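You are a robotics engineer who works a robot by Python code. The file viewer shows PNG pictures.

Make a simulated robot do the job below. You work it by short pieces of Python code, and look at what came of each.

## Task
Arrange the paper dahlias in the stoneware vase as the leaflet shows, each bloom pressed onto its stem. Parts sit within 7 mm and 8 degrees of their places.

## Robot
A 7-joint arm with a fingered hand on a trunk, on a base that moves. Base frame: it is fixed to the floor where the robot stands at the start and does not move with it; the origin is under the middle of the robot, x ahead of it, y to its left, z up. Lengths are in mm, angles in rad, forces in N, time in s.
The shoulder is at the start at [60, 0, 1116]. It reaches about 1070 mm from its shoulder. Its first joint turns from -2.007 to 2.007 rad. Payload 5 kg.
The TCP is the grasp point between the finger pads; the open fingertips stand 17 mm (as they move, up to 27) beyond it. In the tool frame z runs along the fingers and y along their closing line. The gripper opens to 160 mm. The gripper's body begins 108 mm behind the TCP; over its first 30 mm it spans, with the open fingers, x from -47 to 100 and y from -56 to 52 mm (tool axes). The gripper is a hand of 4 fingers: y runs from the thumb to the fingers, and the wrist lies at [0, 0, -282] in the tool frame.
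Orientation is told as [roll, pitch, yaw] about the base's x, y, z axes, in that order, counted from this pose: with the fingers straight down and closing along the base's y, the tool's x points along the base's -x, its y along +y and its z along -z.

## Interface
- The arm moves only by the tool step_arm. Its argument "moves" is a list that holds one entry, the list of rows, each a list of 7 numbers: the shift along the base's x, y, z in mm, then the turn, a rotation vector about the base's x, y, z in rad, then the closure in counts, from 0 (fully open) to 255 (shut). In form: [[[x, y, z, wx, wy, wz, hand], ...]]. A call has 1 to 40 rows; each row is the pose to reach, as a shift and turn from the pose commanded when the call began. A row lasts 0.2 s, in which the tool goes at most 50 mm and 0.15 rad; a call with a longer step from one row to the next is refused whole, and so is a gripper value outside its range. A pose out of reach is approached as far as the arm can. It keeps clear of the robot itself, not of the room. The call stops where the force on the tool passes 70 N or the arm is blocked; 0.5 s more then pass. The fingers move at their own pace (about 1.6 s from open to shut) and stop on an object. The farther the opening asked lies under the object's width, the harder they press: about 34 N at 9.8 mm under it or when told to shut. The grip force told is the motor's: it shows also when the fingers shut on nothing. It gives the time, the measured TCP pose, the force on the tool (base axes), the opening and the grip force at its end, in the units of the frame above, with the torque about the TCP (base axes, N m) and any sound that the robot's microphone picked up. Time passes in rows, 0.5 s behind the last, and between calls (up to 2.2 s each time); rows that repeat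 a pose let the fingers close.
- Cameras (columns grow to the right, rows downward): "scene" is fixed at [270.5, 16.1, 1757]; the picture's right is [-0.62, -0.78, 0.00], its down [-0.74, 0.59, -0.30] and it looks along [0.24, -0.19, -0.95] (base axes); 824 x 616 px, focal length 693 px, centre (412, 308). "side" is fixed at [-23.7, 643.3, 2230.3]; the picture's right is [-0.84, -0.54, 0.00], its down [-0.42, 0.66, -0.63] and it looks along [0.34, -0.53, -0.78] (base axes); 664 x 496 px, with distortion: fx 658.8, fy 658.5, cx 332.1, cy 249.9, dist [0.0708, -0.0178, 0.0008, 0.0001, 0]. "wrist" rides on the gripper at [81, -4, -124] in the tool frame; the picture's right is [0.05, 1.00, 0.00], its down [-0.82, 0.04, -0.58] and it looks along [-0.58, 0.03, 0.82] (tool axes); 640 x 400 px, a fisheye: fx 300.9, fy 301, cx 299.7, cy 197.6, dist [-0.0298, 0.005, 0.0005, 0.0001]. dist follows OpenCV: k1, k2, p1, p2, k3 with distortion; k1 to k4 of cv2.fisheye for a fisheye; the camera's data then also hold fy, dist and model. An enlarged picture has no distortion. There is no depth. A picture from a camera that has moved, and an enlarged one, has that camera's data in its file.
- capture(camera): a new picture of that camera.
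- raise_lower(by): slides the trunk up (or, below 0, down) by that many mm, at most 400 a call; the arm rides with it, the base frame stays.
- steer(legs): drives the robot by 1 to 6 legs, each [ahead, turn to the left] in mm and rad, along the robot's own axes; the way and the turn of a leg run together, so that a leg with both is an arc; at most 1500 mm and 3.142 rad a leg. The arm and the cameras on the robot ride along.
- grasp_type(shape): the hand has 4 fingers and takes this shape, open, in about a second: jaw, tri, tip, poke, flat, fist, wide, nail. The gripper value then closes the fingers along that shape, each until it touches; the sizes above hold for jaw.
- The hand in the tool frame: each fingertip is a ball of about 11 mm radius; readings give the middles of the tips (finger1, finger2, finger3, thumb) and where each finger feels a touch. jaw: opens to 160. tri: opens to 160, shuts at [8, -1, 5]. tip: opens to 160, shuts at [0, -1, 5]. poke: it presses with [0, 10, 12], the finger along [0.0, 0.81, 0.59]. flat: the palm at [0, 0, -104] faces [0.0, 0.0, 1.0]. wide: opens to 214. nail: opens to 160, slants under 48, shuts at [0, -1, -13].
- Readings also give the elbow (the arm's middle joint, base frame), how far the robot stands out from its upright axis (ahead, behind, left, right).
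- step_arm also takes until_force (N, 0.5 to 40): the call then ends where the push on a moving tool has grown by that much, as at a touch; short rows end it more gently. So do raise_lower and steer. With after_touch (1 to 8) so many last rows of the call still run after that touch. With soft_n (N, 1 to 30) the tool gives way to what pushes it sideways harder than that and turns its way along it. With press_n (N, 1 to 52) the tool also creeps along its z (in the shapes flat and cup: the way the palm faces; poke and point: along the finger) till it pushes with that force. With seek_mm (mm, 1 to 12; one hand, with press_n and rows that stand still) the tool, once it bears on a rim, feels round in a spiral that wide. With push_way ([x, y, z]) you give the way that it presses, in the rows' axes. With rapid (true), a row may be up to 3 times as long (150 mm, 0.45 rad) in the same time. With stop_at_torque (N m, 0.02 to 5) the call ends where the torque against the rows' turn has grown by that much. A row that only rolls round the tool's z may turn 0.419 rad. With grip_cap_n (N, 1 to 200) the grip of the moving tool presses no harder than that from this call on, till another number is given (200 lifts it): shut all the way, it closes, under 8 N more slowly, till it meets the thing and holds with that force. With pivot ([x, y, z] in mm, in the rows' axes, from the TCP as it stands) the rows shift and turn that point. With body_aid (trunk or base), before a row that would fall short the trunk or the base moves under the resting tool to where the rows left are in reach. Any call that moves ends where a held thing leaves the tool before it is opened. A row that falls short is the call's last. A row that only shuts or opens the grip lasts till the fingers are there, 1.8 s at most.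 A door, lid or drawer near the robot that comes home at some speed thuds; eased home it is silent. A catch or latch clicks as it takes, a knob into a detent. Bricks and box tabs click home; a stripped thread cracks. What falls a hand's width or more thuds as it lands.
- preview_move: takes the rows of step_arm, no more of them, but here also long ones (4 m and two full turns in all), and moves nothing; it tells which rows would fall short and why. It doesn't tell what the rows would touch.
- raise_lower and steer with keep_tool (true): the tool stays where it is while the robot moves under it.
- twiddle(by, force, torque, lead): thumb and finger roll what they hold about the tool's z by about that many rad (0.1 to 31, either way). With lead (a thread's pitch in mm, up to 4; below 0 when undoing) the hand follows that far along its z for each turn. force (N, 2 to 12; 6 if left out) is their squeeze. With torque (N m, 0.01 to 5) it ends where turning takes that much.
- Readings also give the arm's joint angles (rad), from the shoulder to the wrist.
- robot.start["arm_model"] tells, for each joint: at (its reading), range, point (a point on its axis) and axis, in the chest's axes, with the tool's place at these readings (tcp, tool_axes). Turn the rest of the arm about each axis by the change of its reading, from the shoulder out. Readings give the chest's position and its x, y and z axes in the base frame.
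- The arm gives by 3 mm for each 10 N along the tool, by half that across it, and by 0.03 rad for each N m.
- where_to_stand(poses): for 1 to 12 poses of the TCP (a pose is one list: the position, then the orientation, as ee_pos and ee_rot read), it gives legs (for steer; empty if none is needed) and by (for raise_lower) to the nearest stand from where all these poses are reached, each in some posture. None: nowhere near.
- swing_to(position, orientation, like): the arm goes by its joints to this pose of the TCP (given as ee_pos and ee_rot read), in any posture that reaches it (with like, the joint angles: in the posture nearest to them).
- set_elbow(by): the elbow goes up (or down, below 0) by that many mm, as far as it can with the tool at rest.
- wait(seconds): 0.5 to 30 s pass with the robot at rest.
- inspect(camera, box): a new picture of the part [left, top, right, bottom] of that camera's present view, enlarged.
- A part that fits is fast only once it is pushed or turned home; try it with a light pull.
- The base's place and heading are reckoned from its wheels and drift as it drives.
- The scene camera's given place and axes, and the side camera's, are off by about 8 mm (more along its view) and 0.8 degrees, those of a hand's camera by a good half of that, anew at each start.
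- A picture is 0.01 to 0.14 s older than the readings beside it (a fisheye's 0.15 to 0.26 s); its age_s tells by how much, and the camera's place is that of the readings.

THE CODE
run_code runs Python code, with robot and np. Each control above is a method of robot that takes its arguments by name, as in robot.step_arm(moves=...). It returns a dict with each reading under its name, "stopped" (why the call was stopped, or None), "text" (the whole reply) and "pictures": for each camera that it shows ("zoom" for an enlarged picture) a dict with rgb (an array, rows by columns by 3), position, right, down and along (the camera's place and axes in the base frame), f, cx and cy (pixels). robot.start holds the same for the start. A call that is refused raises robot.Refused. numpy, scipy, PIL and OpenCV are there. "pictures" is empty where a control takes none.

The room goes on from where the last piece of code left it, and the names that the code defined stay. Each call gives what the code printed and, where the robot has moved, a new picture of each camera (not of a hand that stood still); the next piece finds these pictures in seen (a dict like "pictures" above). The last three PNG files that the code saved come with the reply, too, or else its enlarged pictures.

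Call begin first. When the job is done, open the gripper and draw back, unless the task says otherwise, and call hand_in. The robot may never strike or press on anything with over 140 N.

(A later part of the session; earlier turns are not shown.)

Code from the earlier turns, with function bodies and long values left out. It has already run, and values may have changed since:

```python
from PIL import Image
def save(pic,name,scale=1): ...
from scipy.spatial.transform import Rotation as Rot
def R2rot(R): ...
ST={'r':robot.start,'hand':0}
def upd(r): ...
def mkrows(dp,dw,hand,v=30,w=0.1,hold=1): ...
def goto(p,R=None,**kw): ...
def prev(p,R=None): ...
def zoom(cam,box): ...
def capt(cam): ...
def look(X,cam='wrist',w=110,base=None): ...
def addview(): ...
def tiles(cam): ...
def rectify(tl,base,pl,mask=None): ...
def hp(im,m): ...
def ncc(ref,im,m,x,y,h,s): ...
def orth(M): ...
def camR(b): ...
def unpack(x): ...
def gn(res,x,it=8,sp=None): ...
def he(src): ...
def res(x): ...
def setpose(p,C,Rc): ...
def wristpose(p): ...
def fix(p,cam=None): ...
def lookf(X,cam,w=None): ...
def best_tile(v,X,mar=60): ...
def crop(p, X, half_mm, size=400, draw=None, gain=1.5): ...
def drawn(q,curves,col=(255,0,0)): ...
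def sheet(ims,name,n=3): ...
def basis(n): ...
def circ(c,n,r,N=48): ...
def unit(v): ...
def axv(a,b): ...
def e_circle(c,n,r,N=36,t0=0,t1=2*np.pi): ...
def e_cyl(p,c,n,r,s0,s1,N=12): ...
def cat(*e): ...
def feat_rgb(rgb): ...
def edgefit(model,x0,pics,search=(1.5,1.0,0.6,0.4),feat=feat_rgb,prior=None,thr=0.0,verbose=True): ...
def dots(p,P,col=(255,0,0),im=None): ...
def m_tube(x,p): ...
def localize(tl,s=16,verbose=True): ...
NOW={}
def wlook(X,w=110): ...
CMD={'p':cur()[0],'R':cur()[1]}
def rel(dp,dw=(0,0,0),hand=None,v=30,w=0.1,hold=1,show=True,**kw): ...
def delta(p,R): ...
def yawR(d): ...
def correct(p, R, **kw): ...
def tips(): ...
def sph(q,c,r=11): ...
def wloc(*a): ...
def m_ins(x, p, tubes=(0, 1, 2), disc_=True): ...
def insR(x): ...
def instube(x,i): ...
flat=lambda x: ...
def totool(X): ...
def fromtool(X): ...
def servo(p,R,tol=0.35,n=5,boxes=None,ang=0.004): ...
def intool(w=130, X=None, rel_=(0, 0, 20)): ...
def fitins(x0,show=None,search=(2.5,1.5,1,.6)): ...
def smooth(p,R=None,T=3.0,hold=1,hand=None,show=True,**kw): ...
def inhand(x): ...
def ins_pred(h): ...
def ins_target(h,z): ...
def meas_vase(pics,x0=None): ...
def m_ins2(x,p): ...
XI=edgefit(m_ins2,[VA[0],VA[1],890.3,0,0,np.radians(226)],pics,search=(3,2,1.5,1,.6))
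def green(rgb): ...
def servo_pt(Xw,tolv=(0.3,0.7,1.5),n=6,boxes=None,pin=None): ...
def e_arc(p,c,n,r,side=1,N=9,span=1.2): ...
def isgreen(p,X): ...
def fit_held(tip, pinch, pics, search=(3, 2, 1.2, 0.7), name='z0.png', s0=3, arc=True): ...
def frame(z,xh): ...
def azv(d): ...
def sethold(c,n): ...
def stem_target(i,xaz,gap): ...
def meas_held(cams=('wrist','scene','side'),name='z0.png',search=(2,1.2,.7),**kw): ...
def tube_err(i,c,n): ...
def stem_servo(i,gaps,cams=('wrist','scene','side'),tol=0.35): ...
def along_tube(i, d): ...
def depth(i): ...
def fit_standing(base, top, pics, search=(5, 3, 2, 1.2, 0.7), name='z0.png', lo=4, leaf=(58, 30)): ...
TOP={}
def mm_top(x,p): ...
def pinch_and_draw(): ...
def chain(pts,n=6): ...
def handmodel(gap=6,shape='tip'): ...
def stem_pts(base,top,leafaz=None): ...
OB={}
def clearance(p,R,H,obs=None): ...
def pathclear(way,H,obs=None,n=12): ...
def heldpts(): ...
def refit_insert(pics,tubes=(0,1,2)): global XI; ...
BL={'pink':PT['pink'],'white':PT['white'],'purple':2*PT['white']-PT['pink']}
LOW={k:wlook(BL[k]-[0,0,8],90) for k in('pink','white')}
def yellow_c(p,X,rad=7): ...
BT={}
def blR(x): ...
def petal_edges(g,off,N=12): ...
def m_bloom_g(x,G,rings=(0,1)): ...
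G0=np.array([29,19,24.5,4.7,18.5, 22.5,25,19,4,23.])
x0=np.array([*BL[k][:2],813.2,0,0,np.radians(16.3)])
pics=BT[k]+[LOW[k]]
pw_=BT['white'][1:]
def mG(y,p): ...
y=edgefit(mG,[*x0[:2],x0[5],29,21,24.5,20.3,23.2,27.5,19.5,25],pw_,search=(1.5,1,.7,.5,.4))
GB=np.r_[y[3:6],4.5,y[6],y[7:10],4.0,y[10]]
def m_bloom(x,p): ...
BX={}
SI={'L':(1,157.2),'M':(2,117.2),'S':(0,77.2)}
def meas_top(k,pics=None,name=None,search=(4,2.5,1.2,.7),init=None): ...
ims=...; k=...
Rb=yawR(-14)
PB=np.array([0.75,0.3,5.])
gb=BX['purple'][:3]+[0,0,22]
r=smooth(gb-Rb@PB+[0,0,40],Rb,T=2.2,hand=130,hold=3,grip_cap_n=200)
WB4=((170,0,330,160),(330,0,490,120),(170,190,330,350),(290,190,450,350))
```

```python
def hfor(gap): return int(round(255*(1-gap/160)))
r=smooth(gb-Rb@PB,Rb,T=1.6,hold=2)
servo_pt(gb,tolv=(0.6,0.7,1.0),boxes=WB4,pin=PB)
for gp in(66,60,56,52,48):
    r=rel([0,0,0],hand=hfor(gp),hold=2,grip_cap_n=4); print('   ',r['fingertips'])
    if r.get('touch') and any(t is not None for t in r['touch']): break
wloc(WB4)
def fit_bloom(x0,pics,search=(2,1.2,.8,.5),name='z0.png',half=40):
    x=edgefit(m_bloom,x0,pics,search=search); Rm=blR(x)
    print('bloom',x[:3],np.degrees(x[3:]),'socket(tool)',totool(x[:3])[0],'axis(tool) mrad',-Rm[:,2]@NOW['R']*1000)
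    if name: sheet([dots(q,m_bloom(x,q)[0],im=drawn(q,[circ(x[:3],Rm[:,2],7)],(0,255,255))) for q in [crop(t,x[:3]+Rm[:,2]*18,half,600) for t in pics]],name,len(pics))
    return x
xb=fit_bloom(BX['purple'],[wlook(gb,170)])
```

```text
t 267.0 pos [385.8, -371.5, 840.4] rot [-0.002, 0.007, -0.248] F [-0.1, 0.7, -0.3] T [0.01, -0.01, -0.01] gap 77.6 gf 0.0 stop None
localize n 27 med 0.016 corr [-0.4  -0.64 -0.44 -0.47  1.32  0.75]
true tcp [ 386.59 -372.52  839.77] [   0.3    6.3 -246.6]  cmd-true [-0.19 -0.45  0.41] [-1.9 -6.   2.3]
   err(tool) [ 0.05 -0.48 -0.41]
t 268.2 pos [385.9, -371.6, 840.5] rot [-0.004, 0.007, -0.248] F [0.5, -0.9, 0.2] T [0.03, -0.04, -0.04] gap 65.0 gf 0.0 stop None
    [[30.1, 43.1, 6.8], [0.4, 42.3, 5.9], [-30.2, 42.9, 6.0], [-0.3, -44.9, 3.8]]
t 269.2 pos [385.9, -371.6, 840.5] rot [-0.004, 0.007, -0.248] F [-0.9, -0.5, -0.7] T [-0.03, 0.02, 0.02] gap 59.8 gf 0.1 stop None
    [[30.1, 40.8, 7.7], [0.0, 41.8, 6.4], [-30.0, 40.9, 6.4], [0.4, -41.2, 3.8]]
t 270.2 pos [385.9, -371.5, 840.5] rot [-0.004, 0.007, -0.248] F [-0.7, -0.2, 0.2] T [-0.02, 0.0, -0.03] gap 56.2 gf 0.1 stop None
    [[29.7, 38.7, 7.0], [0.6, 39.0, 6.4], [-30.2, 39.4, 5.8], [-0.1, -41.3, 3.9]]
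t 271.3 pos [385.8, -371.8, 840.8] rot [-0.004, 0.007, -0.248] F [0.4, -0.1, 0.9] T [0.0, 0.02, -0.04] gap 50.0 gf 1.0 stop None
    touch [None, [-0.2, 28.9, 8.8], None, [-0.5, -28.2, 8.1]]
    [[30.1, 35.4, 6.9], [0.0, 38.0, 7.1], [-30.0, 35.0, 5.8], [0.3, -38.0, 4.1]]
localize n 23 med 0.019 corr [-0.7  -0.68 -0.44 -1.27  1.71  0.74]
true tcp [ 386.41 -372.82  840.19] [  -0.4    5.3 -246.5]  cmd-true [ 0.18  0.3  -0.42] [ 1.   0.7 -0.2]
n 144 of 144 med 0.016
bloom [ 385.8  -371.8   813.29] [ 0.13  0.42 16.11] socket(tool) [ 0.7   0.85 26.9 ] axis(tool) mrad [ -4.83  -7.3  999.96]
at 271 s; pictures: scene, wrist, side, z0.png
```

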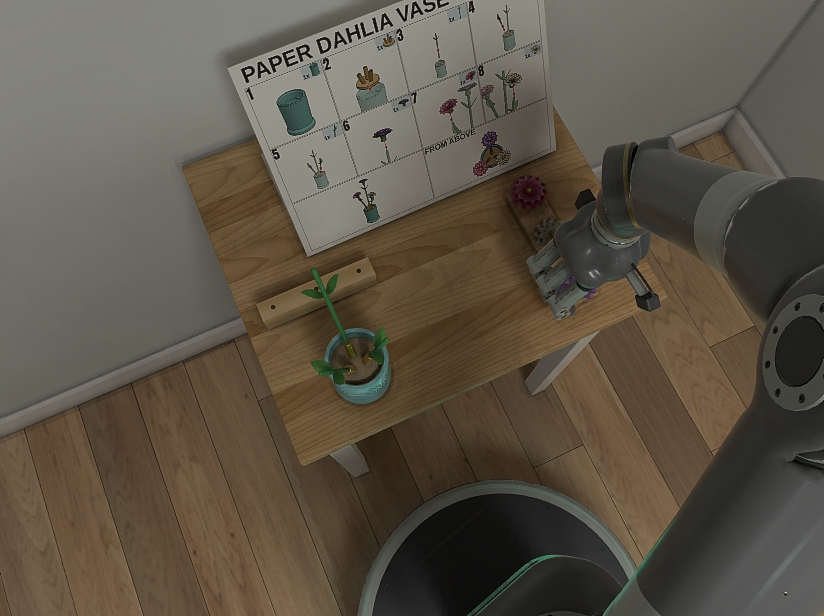

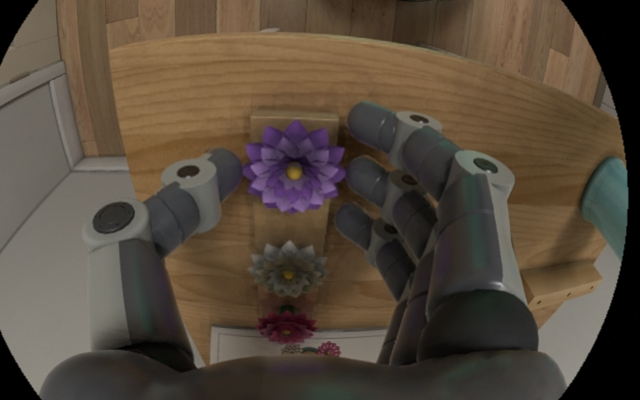

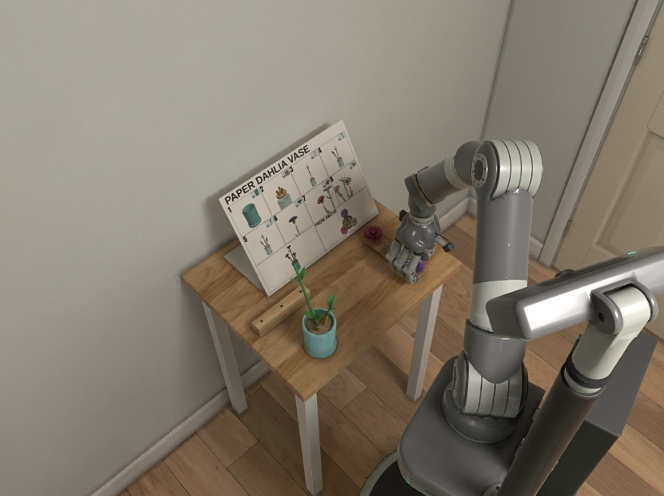

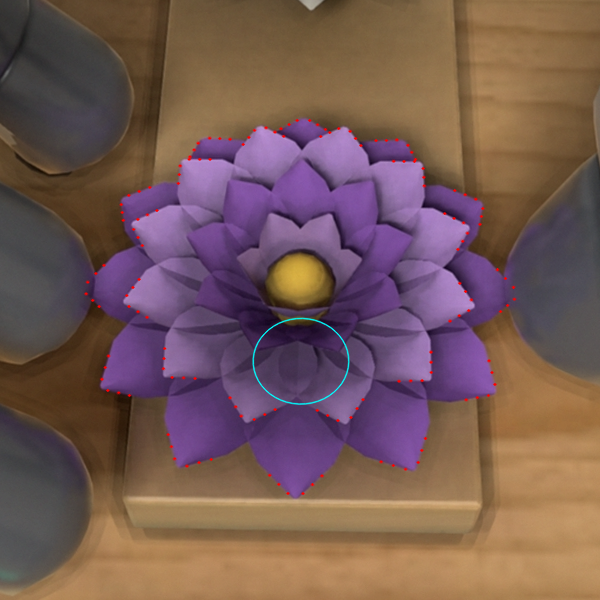

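```python
r=rel([0,0,0],hand=hfor(64),hold=2)
r=rel([0,0,-6],v=3,hold=2)
for gp in(56,52):
    r=rel([0,0,0],hand=hfor(gp),hold=2,grip_cap_n=3); print('   ',r['fingertips'])
    if r.get('touch') and sum(t is not None for t in r['touch'])>1: break
r=rel([0,0,0],hold=1); r2=rel([0,0,0],hold=1)
wloc(WB4)
xb=fit_bloom(xb,[wlook(gb,170)])
```

```text
t 272.9 pos [385.9, -371.5, 840.5] rot [-0.004, 0.007, -0.248] F [0.2, 0.1, 0.5] T [0.02, 0.01, 0.01] gap 63.1 gf 0.0 stop None
t 273.8 pos [386.7, -371.9, 834.8] rot [-0.004, 0.007, -0.248] F [-0.4, 0.4, 0.8] T [0.02, 0.05, 0.0] gap 63.1 gf 0.2 stop None
t 275.2 pos [386.7, -371.9, 834.8] rot [-0.004, 0.007, -0.248] F [0.4, 0.4, 0.4] T [0.01, 0.0, 0.0] gap 56.1 gf 0.1 stop None
    [[29.8, 39.0, 5.5], [0.5, 38.4, 6.9], [-29.7, 38.6, 6.2], [0.2, -40.7, 4.2]]
t 276.3 pos [386.6, -372.2, 834.7] rot [-0.004, 0.007, -0.248] F [0.2, -0.6, 0.2] T [0.03, -0.02, 0.02] gap 52.1 gf 1.6 stop None
    touch [None, [0.4, 30.3, 1.9], None, [0.4, -28.0, 0.9]]
    [[29.5, 36.6, 6.2], [0.2, 37.7, 5.9], [-30.2, 36.5, 6.0], [-0.1, -39.4, 4.3]]
t 276.9 pos [386.7, -372.1, 834.8] rot [-0.004, 0.007, -0.248] F [-1.0, -0.4, 1.1] T [-0.01, 0.03, 0.0] gap 52.1 gf 1.1 stop None
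    touch [None, [-0.6, 29.5, 1.5], None, [0.6, -28.2, 2.7]]
t 277.4 pos [386.6, -372.1, 834.8] rot [-0.004, 0.007, -0.248] F [-0.2, -0.3, -1.4] T [-0.01, 0.01, 0.01] gap 52.1 gf 0.4 stop None
    touch [None, [0.0, 28.7, 2.1], None, [-0.2, -28.2, 3.1]]
localize n 21 med 0.012 corr [-0.31 -0.8  -0.31 -2.26  2.33  0.38]
true tcp [ 386.44 -372.81  834.94] [  -0.5    5.2 -246.3]  cmd-true [-0.03 -0.01 -0.75] [ 0.1  0.  -0.1]
n 142 of 144 med 0.014
bloom [ 385.84 -371.76  813.33] [-0.1  -0.36 16.15] socket(tool) [ 0.72  0.89 21.61] axis(tool) mrad [ -5.3    7.03 999.96]
at 277 s; pictures: scene, wrist, side, z0.png
```

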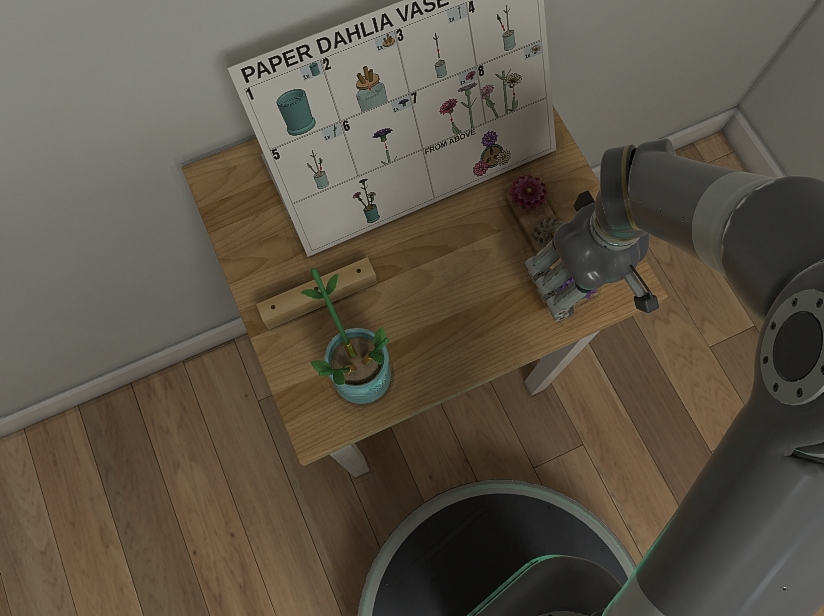

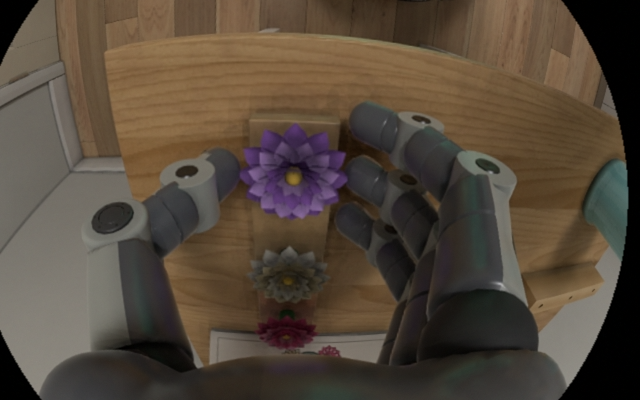

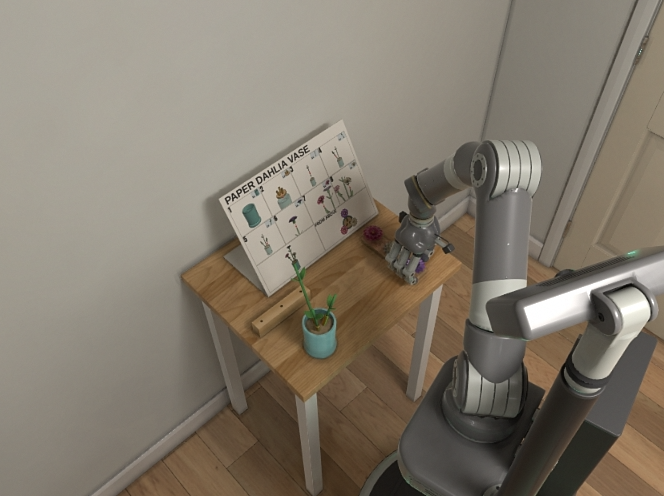

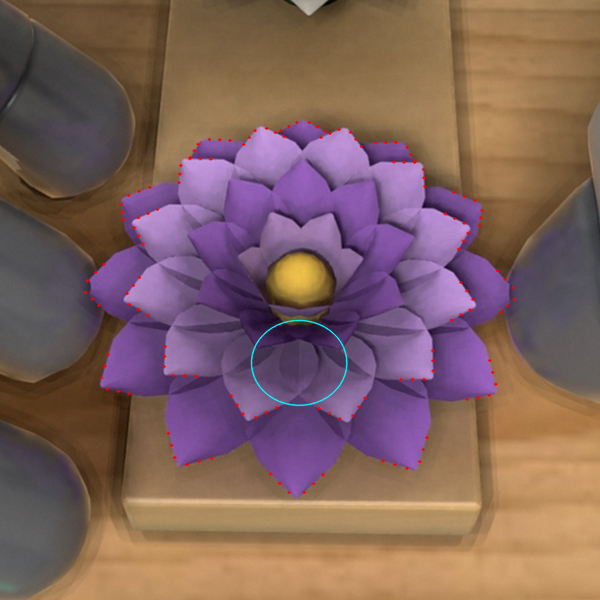

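```python
r=rel([0,0,0],hand=hfor(68),hold=2)
Rb=yawR(1); PB=np.array([0.75,0.6,5.0]); gb=xb[:3]+[0,0,19.5]; gb[2]=832.7
r=smooth(gb-Rb@PB,Rb,T=1.2,hold=2)
servo_pt(gb,tolv=(0.5,0.7,0.5),boxes=WB4,pin=PB,n=8)
for gp in(56,50):
    r=rel([0,0,0],hand=hfor(gp),hold=2,grip_cap_n=4); print('   ',r['fingertips'])
r=rel([0,0,0],hand=255,hold=6,grip_cap_n=5); print('   ',r['fingertips'])
wloc(WB4)
xb=fit_bloom(xb,[wlook(gb,170)])
```

```text
t 279.0 pos [386.7, -371.9, 834.8] rot [-0.004, 0.007, -0.248] F [0.1, -0.4, -0.4] T [0.0, 0.01, -0.01] gap 66.8 gf 0.0 stop None
t 280.7 pos [386.3, -370.7, 836.9] rot [0.003, -0.002, 0.018] F [0.5, 0.0, -0.1] T [0.02, 0.02, 0.01] gap 66.8 gf 0.1 stop None
localize n 25 med 0.011 corr [ 0.99 -0.64 -0.79  1.    2.02 -1.98]
true tcp [ 386.91 -371.88  836.08] [ 2.8 -2.7 20.9]  cmd-true [-0.3  -0.46  1.62] [-2.8  2.7 -3.4]
   err(tool) [ 0.32 -0.46 -1.62]
localize n 25 med 0.012 corr [ 0.59 -1.14 -1.18  0.22 -0.01 -0.11]
true tcp [ 387.1  -372.24  837.54] [ 2.8 -2.5 19.3]  cmd-true [-0.51 -0.12  0.16] [-0.  -0.2  1.5]
   err(tool) [ 0.51 -0.11 -0.17]
localize n 26 med 0.015 corr [-0.58  0.86 -0.42 -0.72  0.65  0.17]
true tcp [ 386.1  -373.06  838.86] [ 2.5 -2.9 19.1]  cmd-true [ 0.49  0.7  -1.16] [0.3 0.4 0.2]
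   err(tool) [-0.5   0.69  1.16]
localize n 25 med 0.014 corr [-0.   -0.8   0.03 -0.58  0.36  0.28]
true tcp [ 387.02 -372.28  837.63] [ 2.6 -2.8 19.6]  cmd-true [-0.43 -0.08  0.07] [-0.1 -0.1 -0.5]
   err(tool) [ 0.43 -0.07 -0.07]
t 284.0 pos [386.4, -371.1, 837.5] rot [0.003, -0.002, 0.018] F [0.2, 0.5, 0.8] T [0.0, 0.01, -0.01] gap 56.1 gf 0.2 stop None
    [[30.3, 38.4, 5.8], [-0.2, 39.2, 6.9], [-30.2, 38.2, 6.9], [-0.4, -40.0, 4.2]]
t 285.3 pos [386.4, -371.3, 837.5] rot [0.003, -0.002, 0.018] F [0.6, -0.7, 0.4] T [-0.04, -0.02, 0.0] gap 50.2 gf 1.8 stop None
    touch [None, [0.1, 28.7, 5.0], None, [-0.1, -27.4, 4.9]]
    [[30.0, 34.7, 6.3], [0.3, 38.1, 6.9], [-30.3, 34.5, 5.9], [-0.6, -38.2, 4.1]]
t 286.9 pos [386.4, -371.4, 837.5] rot [0.001, -0.002, 0.018] F [-0.3, -2.1, 0.5] T [0.01, -0.02, -0.01] gap 48.9 gf 4.9 stop None
    touch [None, [0.1, 29.2, 5.4], None, [0.7, -27.0, 5.4]]
    [[30.5, 33.0, 5.2], [0.4, 37.6, 7.4], [-30.2, 33.2, 5.4], [-0.4, -37.3, 4.2]]
localize n 23 med 0.018 corr [-0.17 -0.76  0.19 -0.51  0.44  0.69]
true tcp [ 386.85 -372.62  837.78] [ 1.6 -2.8 19.2]  cmd-true [ 0.17  0.35 -0.15] [ 1.  -0.   0.4]
n 142 of 144 med 0.017
bloom [ 385.75 -371.66  813.65] [ 0.07  0.38 16.2 ] socket(tool) [ 1.15  0.95 24.13] axis(tool) mrad [  4.1   -8.3  999.96]
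at 287 s; pictures: scene, wrist, side, z0.png
```

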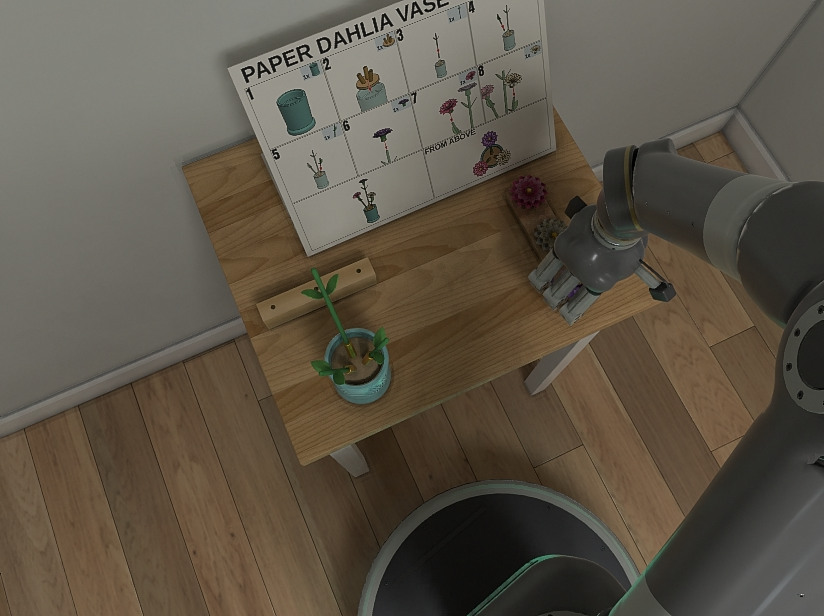

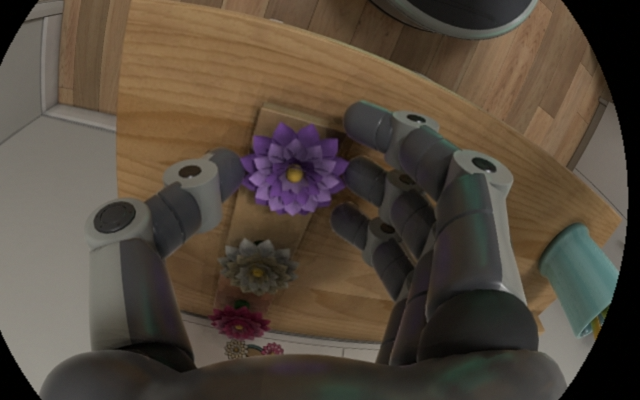

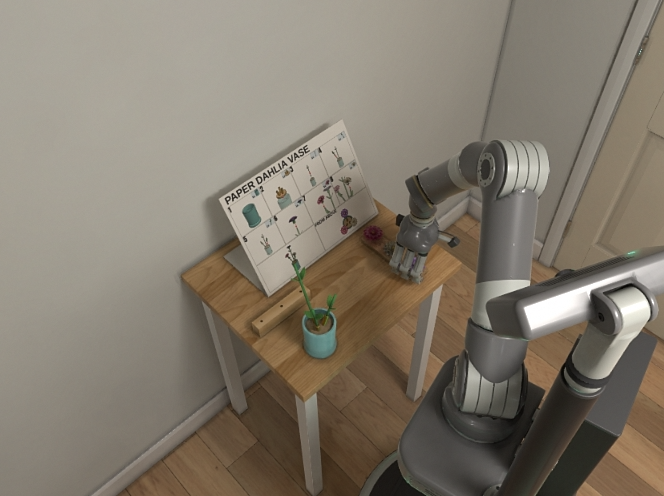

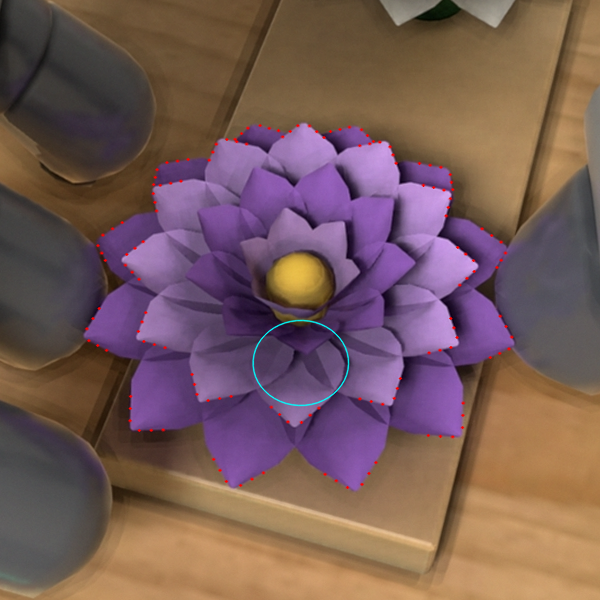

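```python
def bl_inhand(x): return totool(x[:3])[0],NOW['R'].T@blR(x)
def bl_pred(h): return ins_pred(h)
hB=bl_inhand(xb)
r=rel([0,0,14],v=2,hold=1,grip_cap_n=7,until_force=6); print(r['fingertips'])
if not r['stopped']: r=rel([0,0,36],v=5,hold=2)
wloc(WB4)
xb=fit_bloom(bl_pred(hB),[wlook(fromtool([0,0,5]),170)],search=(3,2,1.2,.8,.5),half=60); hB=bl_inhand(xb)
save(lookf(BX['purple'][:3]+[0,0,25],'side'),'z1.png')
```

```text
t 288.7 pos [385.6, -372.2, 851.3] rot [0.003, 0.0, 0.018] F [0.5, 0.4, 0.3] T [-0.02, 0.02, 0.03] gap 46.2 gf 6.9 stop None
    touch [None, [-0.3, 29.4, 5.2], None, [-0.2, -25.7, 4.8]]
[[30.0, 30.2, 6.1], [0.4, 38.3, 6.9], [-29.8, 30.9, 6.1], [0.4, -35.9, 3.8]]
t 290.8 pos [386.1, -372.0, 887.6] rot [0.003, -0.002, 0.018] F [0.0, -0.5, -0.2] T [-0.02, -0.02, -0.03] gap 46.2 gf 6.5 stop None
    touch [None, [0.3, 28.9, 5.6], None, [-0.2, -26.6, 5.3]]
localize n 33 med 0.017 corr [-0.66 -0.3  -0.34 -1.88  0.04 -0.07]
true tcp [ 386.3  -372.59  887.28] [ 2.1 -4.1 19.6]  cmd-true [ 0.55 -0.03  0.51] [-0.5  1.4 -0.4]
n 144 of 144 med 0.03
bloom [ 385.58 -370.88  862.74] [-0.65  0.55 16.15] socket(tool) [ 0.78  1.67 24.53] axis(tool) mrad [ -7.07 -11.81 999.91]
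at 291 s; pictures: scene, wrist, side, z0.png, z1.png
```

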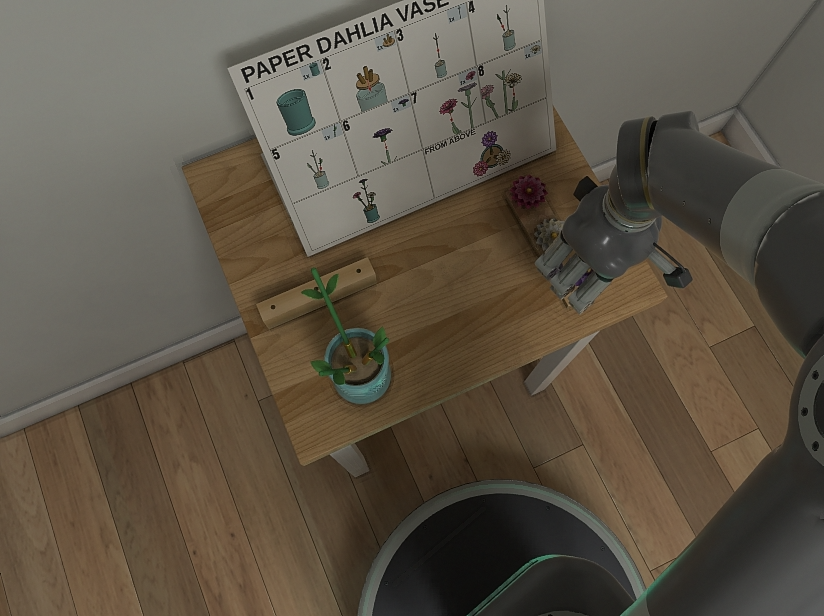

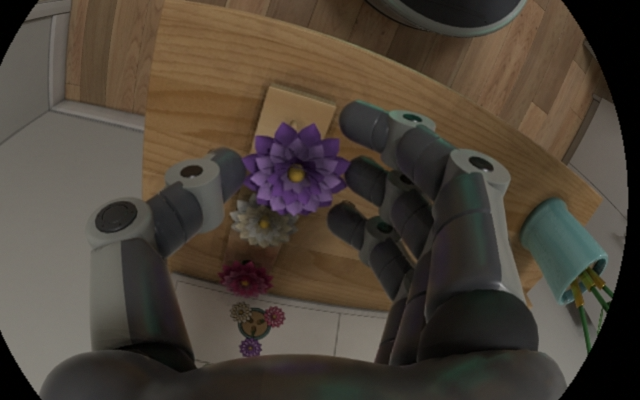

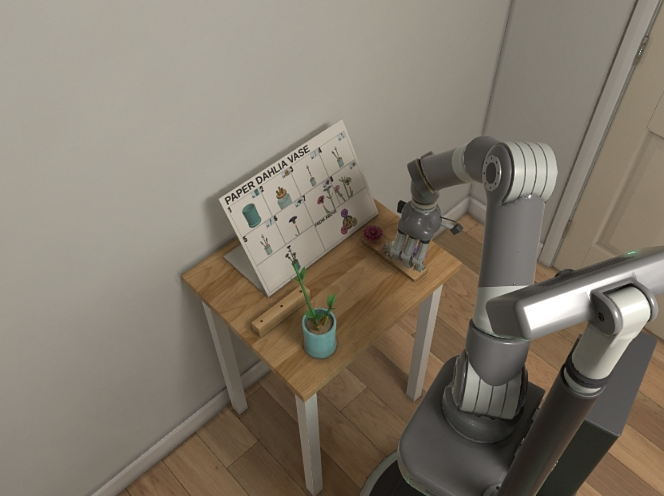

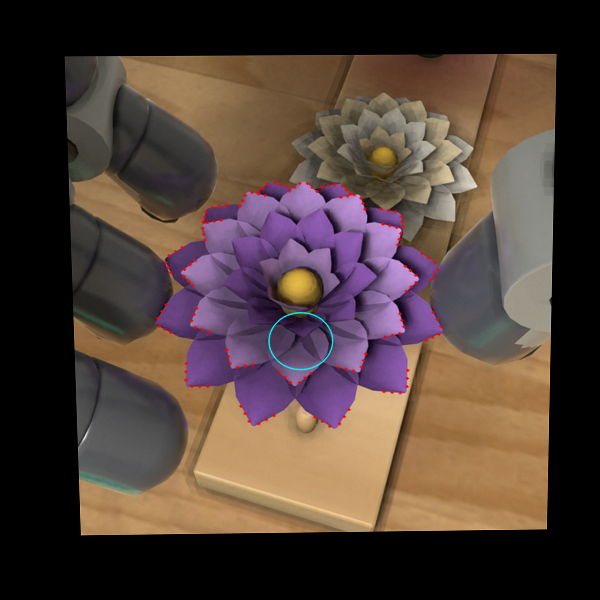

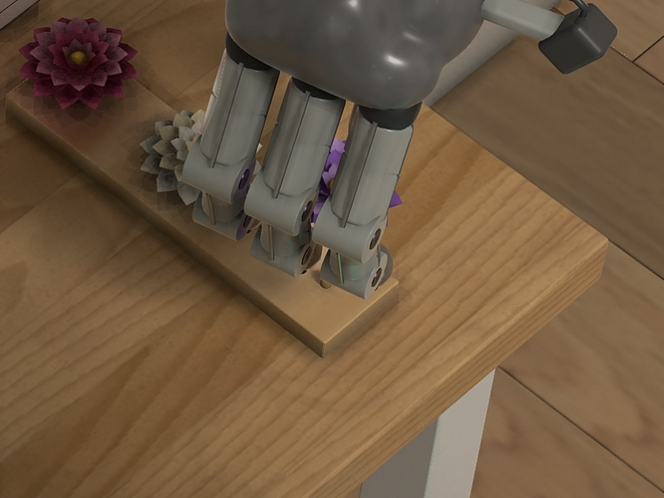

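```python
def bloom_target(k,xaz,gap,n=None):
    top,n0=TOP[k]; n=n0 if n is None else n
    Rt_=frame(-n,azv(xaz))@frame(-hB[1][:,2],[1,0,0]).T
    return top+n*gap-Rt_@hB[0],Rt_
def bloompts(c,n):
    return np.array([(*p,3) for p in circ(c+n*20,n,27,16)]+[(*p,4) for p in circ(c+n*26,n,19,12)]+[(*(c+n*s),7) for s in(5,12,24)])
def heldbloom(): return bloompts(hB[0],hB[1][:,2])
pT,RT=bloom_target('L',127,70); print(pT,np.degrees(R2rot(RT)))
way=[(CMD['p'],CMD['R']),(np.array([420,-330,1060.]),yawR(-20)),(np.array([520,-200,1170.]),yawR(-45)),(pT,RT),(pT-TOP['L'][1]*60,RT)]
pathclear(way,np.vstack([handmodel(56,'jaw'),heldbloom()]))
prev(pT,RT)
r=smooth(*way[1],T=3)
r=smooth(*way[2],T=3)
ims=meas_top('L',search=(2.5,1.2,.7))
pg=[lookf(BX['purple'][:3],c,w) for c,w in(('scene',137),('side',111))]
ims+=[drawn(q,[circ([*BX['purple'][:2],z],[0,0,1],2.6) for z in(813.2,825.2)]) for q in [crop(t,BX['purple'][:3]+[0,0,6],15,400) for t in pg]]
sheet(ims,'z0.png',4)
```

```text
[ 567.83  -64.01 1164.31] [-11.6   11.91 -55.57]
{(3, 'L'): 4}
every row is in reach
fingertips at the last pose, as now bent (base frame): [[574.0, -20.0, 1159.0], [596.0, -40.0, 1150.0], [607.0, -69.0, 1147.0], [539.0, -84.0, 1168.0]]
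t 294.1 pos [419.6, -328.6, 1060.0] rot [0.001, 0.0, -0.348] F [0.3, -0.1, 0.7] T [0.02, -0.01, 0.0] gap 46.2 gf 7.0 stop None
    touch [None, [0.5, 29.0, 5.6], None, [-0.7, -26.1, 4.9]]
t 297.4 pos [521.5, -200.2, 1171.1] rot [-0.004, -0.002, -0.782] F [0.8, 0.0, 0.0] T [-0.03, 0.0, 0.04] gap 46.2 gf 7.7 stop None
    touch [None, [-0.3, 28.8, 5.8], None, [-0.6, -25.5, 4.6]]
n 87 of 90 med 0.043
L [ 541.87  -58.26 1073.52] L 157.16 tilt 16.77 az -8.1 off [ 4.58 -1.27 -1.26]
at 297 s; pictures: scene, wrist, side, z0.png
```

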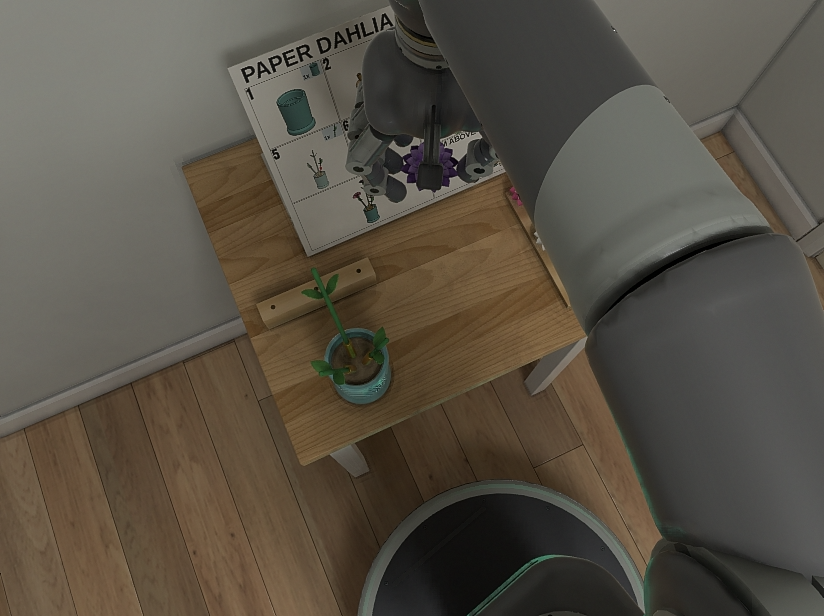

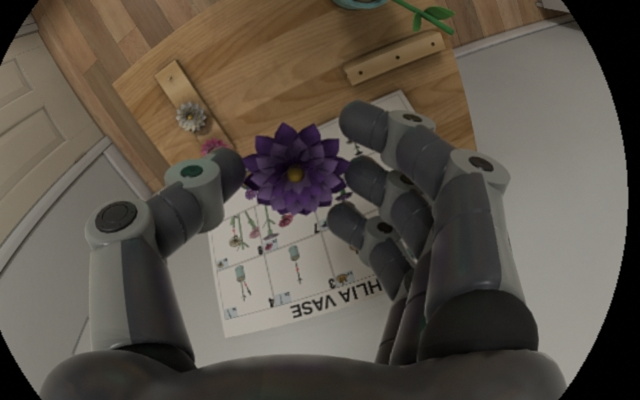

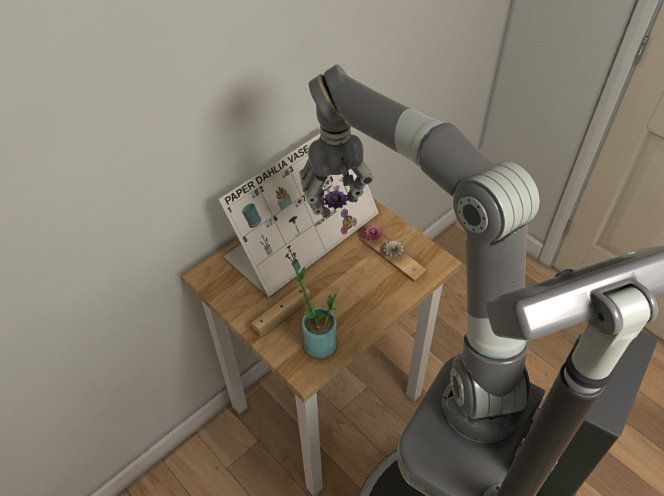

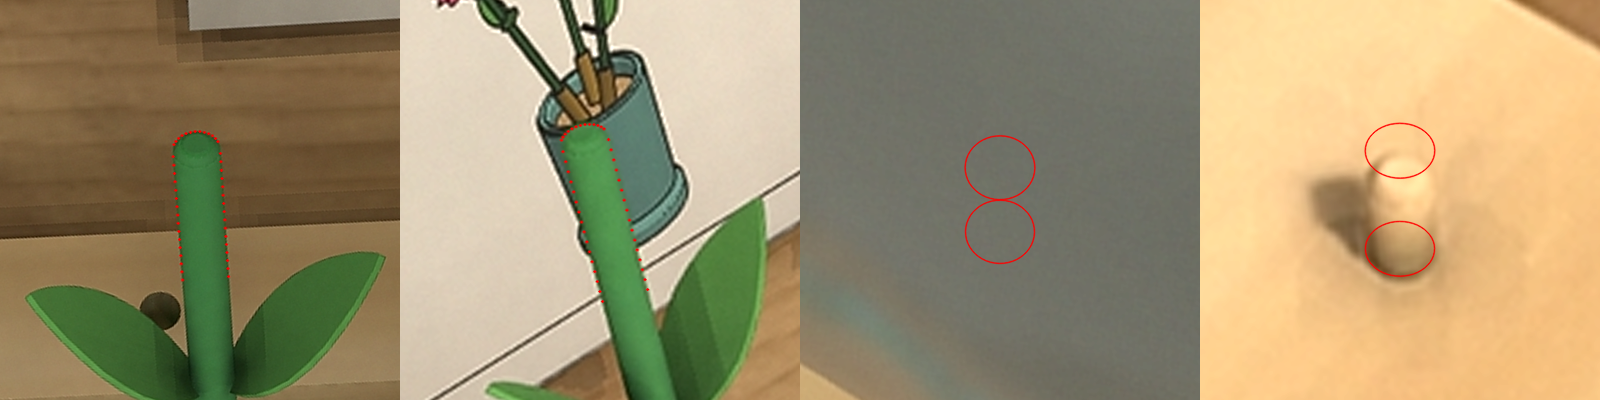

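```python
def meas_bloom(cams=('wrist','side'),search=(2,1.2,.8,.5),name='z0.png',half=45):
    global hB,xb
    x0=bl_pred(hB); c=x0[:3]+blR(x0)[:,2]*20
    pics=[wlook(c,150) if cm=='wrist' else lookf(c,cm) for cm in cams]
    xb=fit_bloom(x0,pics,search=search,name=name,half=half); hB=bl_inhand(xb); return xb[:3],blR(xb)[:,2]
def sock_err(k,c,n):
    top,nt=TOP[k]; d=c-top; gap=d@nt; lat=d-gap*nt
    print('   gap(shoulder->mouth) %.2f'%gap,'lat',lat,'|%.2f|'%np.linalg.norm(lat),'angle %.2f'%np.degrees(np.arccos(min(1,n@nt)))); return gap,lat,nt
WB5=((170,0,330,130),(330,0,490,120),(170,200,330,350),(290,200,420,350))
r=smooth(pT,RT,T=3,hold=2); print(r['joint angles'])
wloc(WB5); c,n=meas_bloom(); sock_err('L',c,n)
c,n=meas_bloom(('wrist',),name=None); sock_err('L',c,n)
pT,RT=bloom_target('L',127,18)
r=smooth(pT,RT,T=2,hold=2)
wloc(WB5); c,n=meas_bloom(); sock_err('L',c,n)
top,nt=TOP['L']
q=crop(lookf(top,'side'),top+nt*12,30,700); Image.fromarray(drawn(q,[circ(top,nt,2.93),circ(c,n,7),np.array([top,top-nt*30])])).save('z1.png')
```

```text
t 301.0 pos [569.1, -62.8, 1164.7] rot [-0.204, 0.207, -0.972] F [0.8, -0.4, -0.3] T [-0.03, 0.02, 0.02] gap 46.2 gf 7.1 stop None
    touch [None, [0.8, 30.4, 5.2], None, [-0.6, -25.6, 5.2]]
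[0.487, 0.475, 0.534, 1.278, -0.929, 2.155, -1.344]
localize n 100 med 0.016 corr [-1.47 -0.16  0.21 -0.36  8.08  1.93]
true tcp [ 567.95  -63.69 1164.13] [-196.3  206.3 -967.3]  cmd-true [-0.12 -0.31  0.18] [-2.1  5.8 -1.3]
n 260 of 288 med 0.124
bloom [ 561.79  -60.1  1141.64] [ 16.94  -2.76 -39.32] socket(tool) [ 1.71  1.58 23.48] axis(tool) mrad [  4.38 -18.27 999.82]
   gap(shoulder->mouth) 70.98 lat [-0.36  1.03  0.15] |1.10| angle 0.53
n 140 of 144 med 0.057
bloom [ 562.09  -60.7  1140.27] [ 16.28  -2.64 -39.14] socket(tool) [ 0.78  1.73 24.67] axis(tool) mrad [ -4.11 -10.18 999.94]
   gap(shoulder->mouth) 69.79 lat [ 0.28  0.38 -0.07] |0.48| angle 0.43
t 303.4 pos [553.7, -60.7, 1115.3] rot [-0.204, 0.205, -0.969] F [-0.1, 0.6, -0.9] T [0.0, 0.01, -0.02] gap 46.2 gf 6.4 stop None
    touch [None, [0.2, 29.6, 4.7], None, [-0.8, -26.0, 5.2]]
localize n 98 med 0.016 corr [-0.05  0.12  0.01  0.2  -1.2   0.19]
true tcp [ 553.47  -61.45 1114.91] [-204.4  204.6 -969.3]  cmd-true [-0.47 -0.41 -0.32] [ 0.6  0.1 -0.1]
n 263 of 288 med 0.058
bloom [ 547.49  -58.55 1091.18] [ 16.61  -2.32 -39.18] socket(tool) [ 0.83  1.73 24.57] axis(tool) mrad [ -3.94 -10.28 999.94]
   gap(shoulder->mouth) 18.52 lat [ 0.32  0.46 -0.08] |0.56| angle 0.03
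at 303 s; pictures: scene, wrist, side, z0.png, z1.png
```

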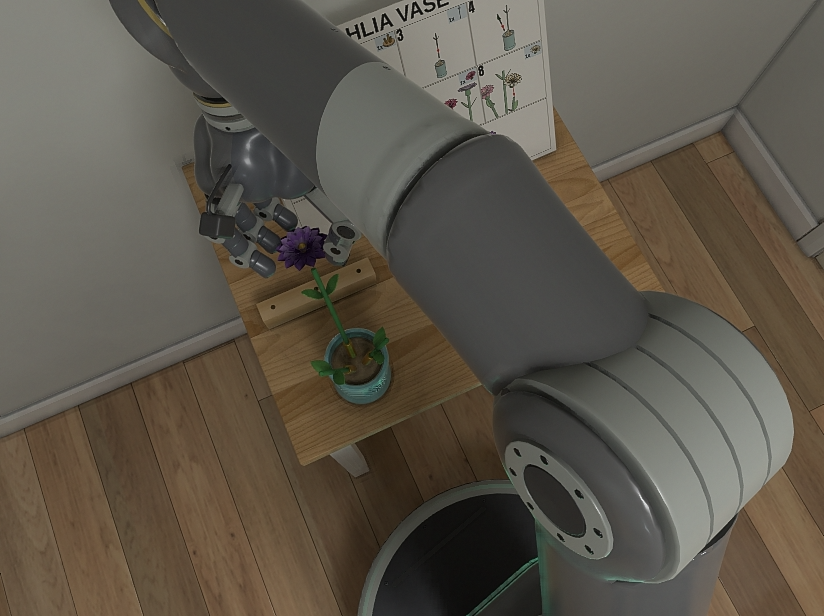

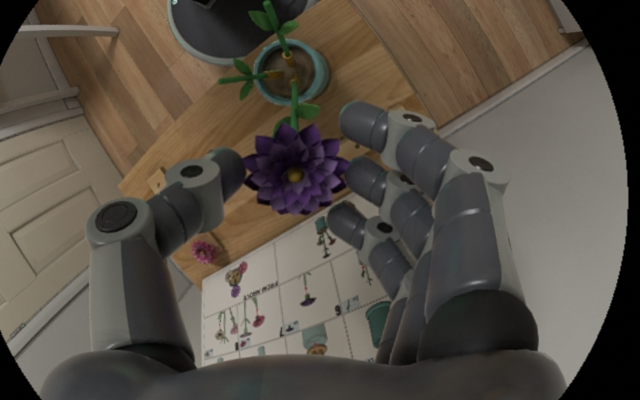

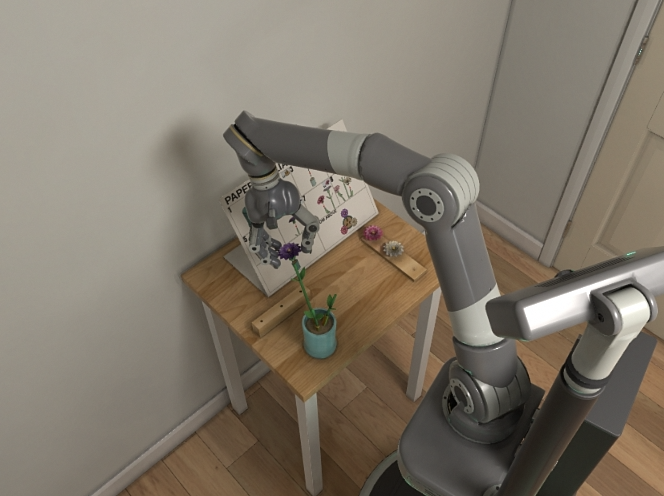

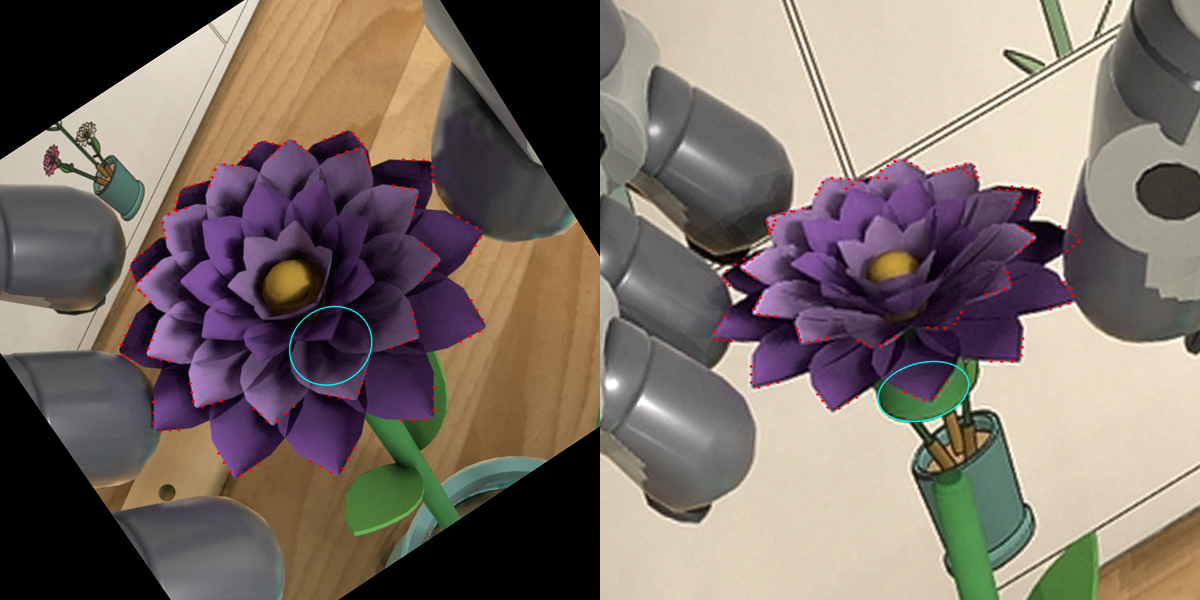

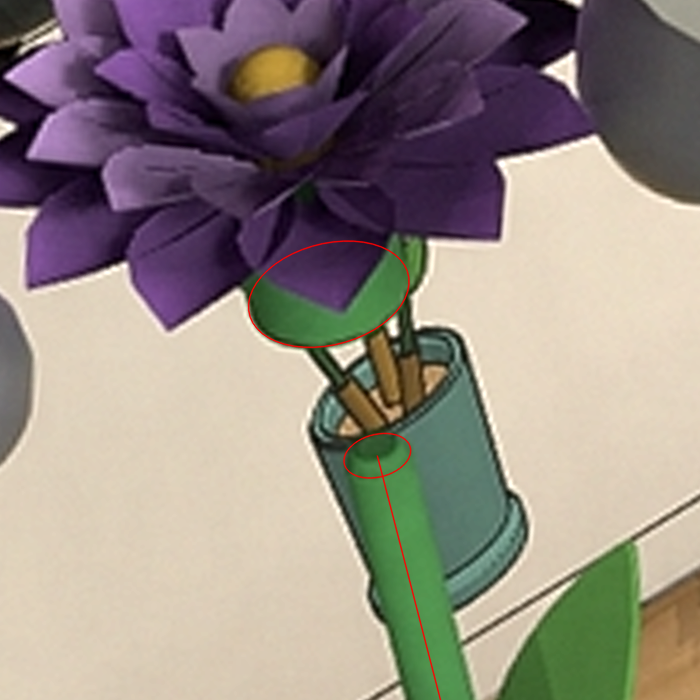

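```python
def bloom_servo(k,gaps,cams=('wrist','side'),tol=0.35):
    for gp in gaps+[None]:
        c,n=meas_bloom(cams); gap,lat,nt=sock_err(k,c,n)
        if abs(gap-gaps[-1])<1.3 and np.linalg.norm(lat)<tol: return True
        if gp is None: return False
        rel(-lat+(gp-gap)*nt,v=4,hold=4,show=False); wloc(WB5)
ok=bloom_servo('L',[9,4,4,4,4,4],cams=('wrist','scene','side')); print(ok)
c,n=xb[:3],blR(xb)[:,2]
q=crop(lookf(top,'side'),top+nt*5,25,700); Image.fromarray(drawn(q,[circ(top,nt,2.93),circ(c,n,7),np.array([top,top-nt*30])])).save('z1.png')
```

```text
n 401 of 432 med 0.058
bloom [ 547.53  -58.53 1091.22] [ 16.57  -2.36 -39.15] socket(tool) [ 0.84  1.78 24.53] axis(tool) mrad [ -3.74  -9.27 999.95]
   gap(shoulder->mouth) 18.57 lat [ 0.35  0.48 -0.09] |0.60| angle 0.04
localize n 99 med 0.017 corr [ 0.01  1.07 -0.16 -0.82 -0.06  0.18]
true tcp [ 550.31  -61.75 1105.28] [-204.4  204.7 -969.2]  cmd-true [0.07 0.21 0.55] [-0.1 -0.1 -0. ]
n 400 of 432 med 0.05
bloom [ 544.35  -58.83 1081.61] [ 16.53  -2.34 -39.17] socket(tool) [ 0.85  1.75 24.51] axis(tool) mrad [ -4.5   -8.91 999.95]
   gap(shoulder->mouth) 8.48 lat [ 0.05 -0.23 -0.03] |0.24| angle 0.07
localize n 95 med 0.018 corr [-0.48 -0.44  0.03  0.77  0.2   0.23]
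true tcp [ 548.95  -61.85 1101.46] [-204.5  204.8 -969.4]  cmd-true [ 0.04  0.51 -0.44] [-0.1 -0.2  0.1]
n 392 of 432 med 0.055
bloom [ 542.98  -58.87 1077.82] [ 16.59  -2.41 -39.17] socket(tool) [ 0.9   1.77 24.48] axis(tool) mrad [ -3.19  -9.03 999.95]
   gap(shoulder->mouth) 4.46 lat [-0.17 -0.43  0.03] |0.47| angle 0.06
localize n 93 med 0.017 corr [-0.06  0.14  0.04 -0.52 -0.64  0.65]
true tcp [ 548.24  -61.21 1100.43] [-204.3  204.6 -969.2]  cmd-true [ 0.75 -0.18  0.56] [ 0.1  0.3 -0.1]
n 399 of 432 med 0.055
bloom [ 542.27  -58.23 1076.78] [ 16.58  -2.4  -39.16] socket(tool) [ 0.91  1.78 24.49] axis(tool) mrad [ -3.11  -9.1  999.95]
   gap(shoulder->mouth) 3.24 lat [-0.52  0.16  0.16] |0.57| angle 0.06
localize n 94 med 0.017 corr [-0.39 -0.59 -0.22 -0.5  -1.09  0.08]
true tcp [ 549.16  -61.84 1101.31] [-204.3  204.7 -969.4]  cmd-true [-0.18  0.44 -0.31] [-0.1 -0.1  0.1]
n 397 of 432 med 0.062
bloom [ 543.18  -58.87 1077.57] [ 16.59  -2.36 -39.17] socket(tool) [ 0.88  1.77 24.58] axis(tool) mrad [ -3.68  -9.63 999.95]
   gap(shoulder->mouth) 4.28 lat [ 0.08 -0.45 -0.04] |0.46| angle 0.02
localize n 94 med 0.018 corr [-0.55 -0.23 -0.12 -0.58 -1.41 -0.3 ]
true tcp [ 549.03  -60.37 1101.14] [-204.5  204.6 -969.2]  cmd-true [-0.04 -1.01 -0.06] [ 0.2 -0.1 -0.2]
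n 400 of 432 med 0.056
bloom [ 543.07  -57.42 1077.47] [ 16.57  -2.4  -39.15] socket(tool) [ 0.88  1.77 24.51] axis(tool) mrad [ -3.29  -8.8  999.96]
   gap(shoulder->mouth) 4.09 lat [0.03 1.   0.03] |1.00| angle 0.06
localize n 95 med 0.016 corr [ 0.14  0.04 -0.14 -0.52 -0.53  0.32]
true tcp [ 549.3   -61.81 1101.05] [-204.3  204.7 -969.3]  cmd-true [-0.32  0.44 -0.02] [-0.2  0.1  0.1]
n 398 of 432 med 0.058
bloom [ 543.31  -58.81 1077.37] [ 16.59  -2.38 -39.17] socket(tool) [ 0.92  1.78 24.53] axis(tool) mrad [ -3.36  -9.49 999.95]
   gap(shoulder->mouth) 4.12 lat [ 0.26 -0.39 -0.09] |0.48| angle 0.03
False
at 311 s; pictures: scene, wrist, side, z0.png, z1.png
```

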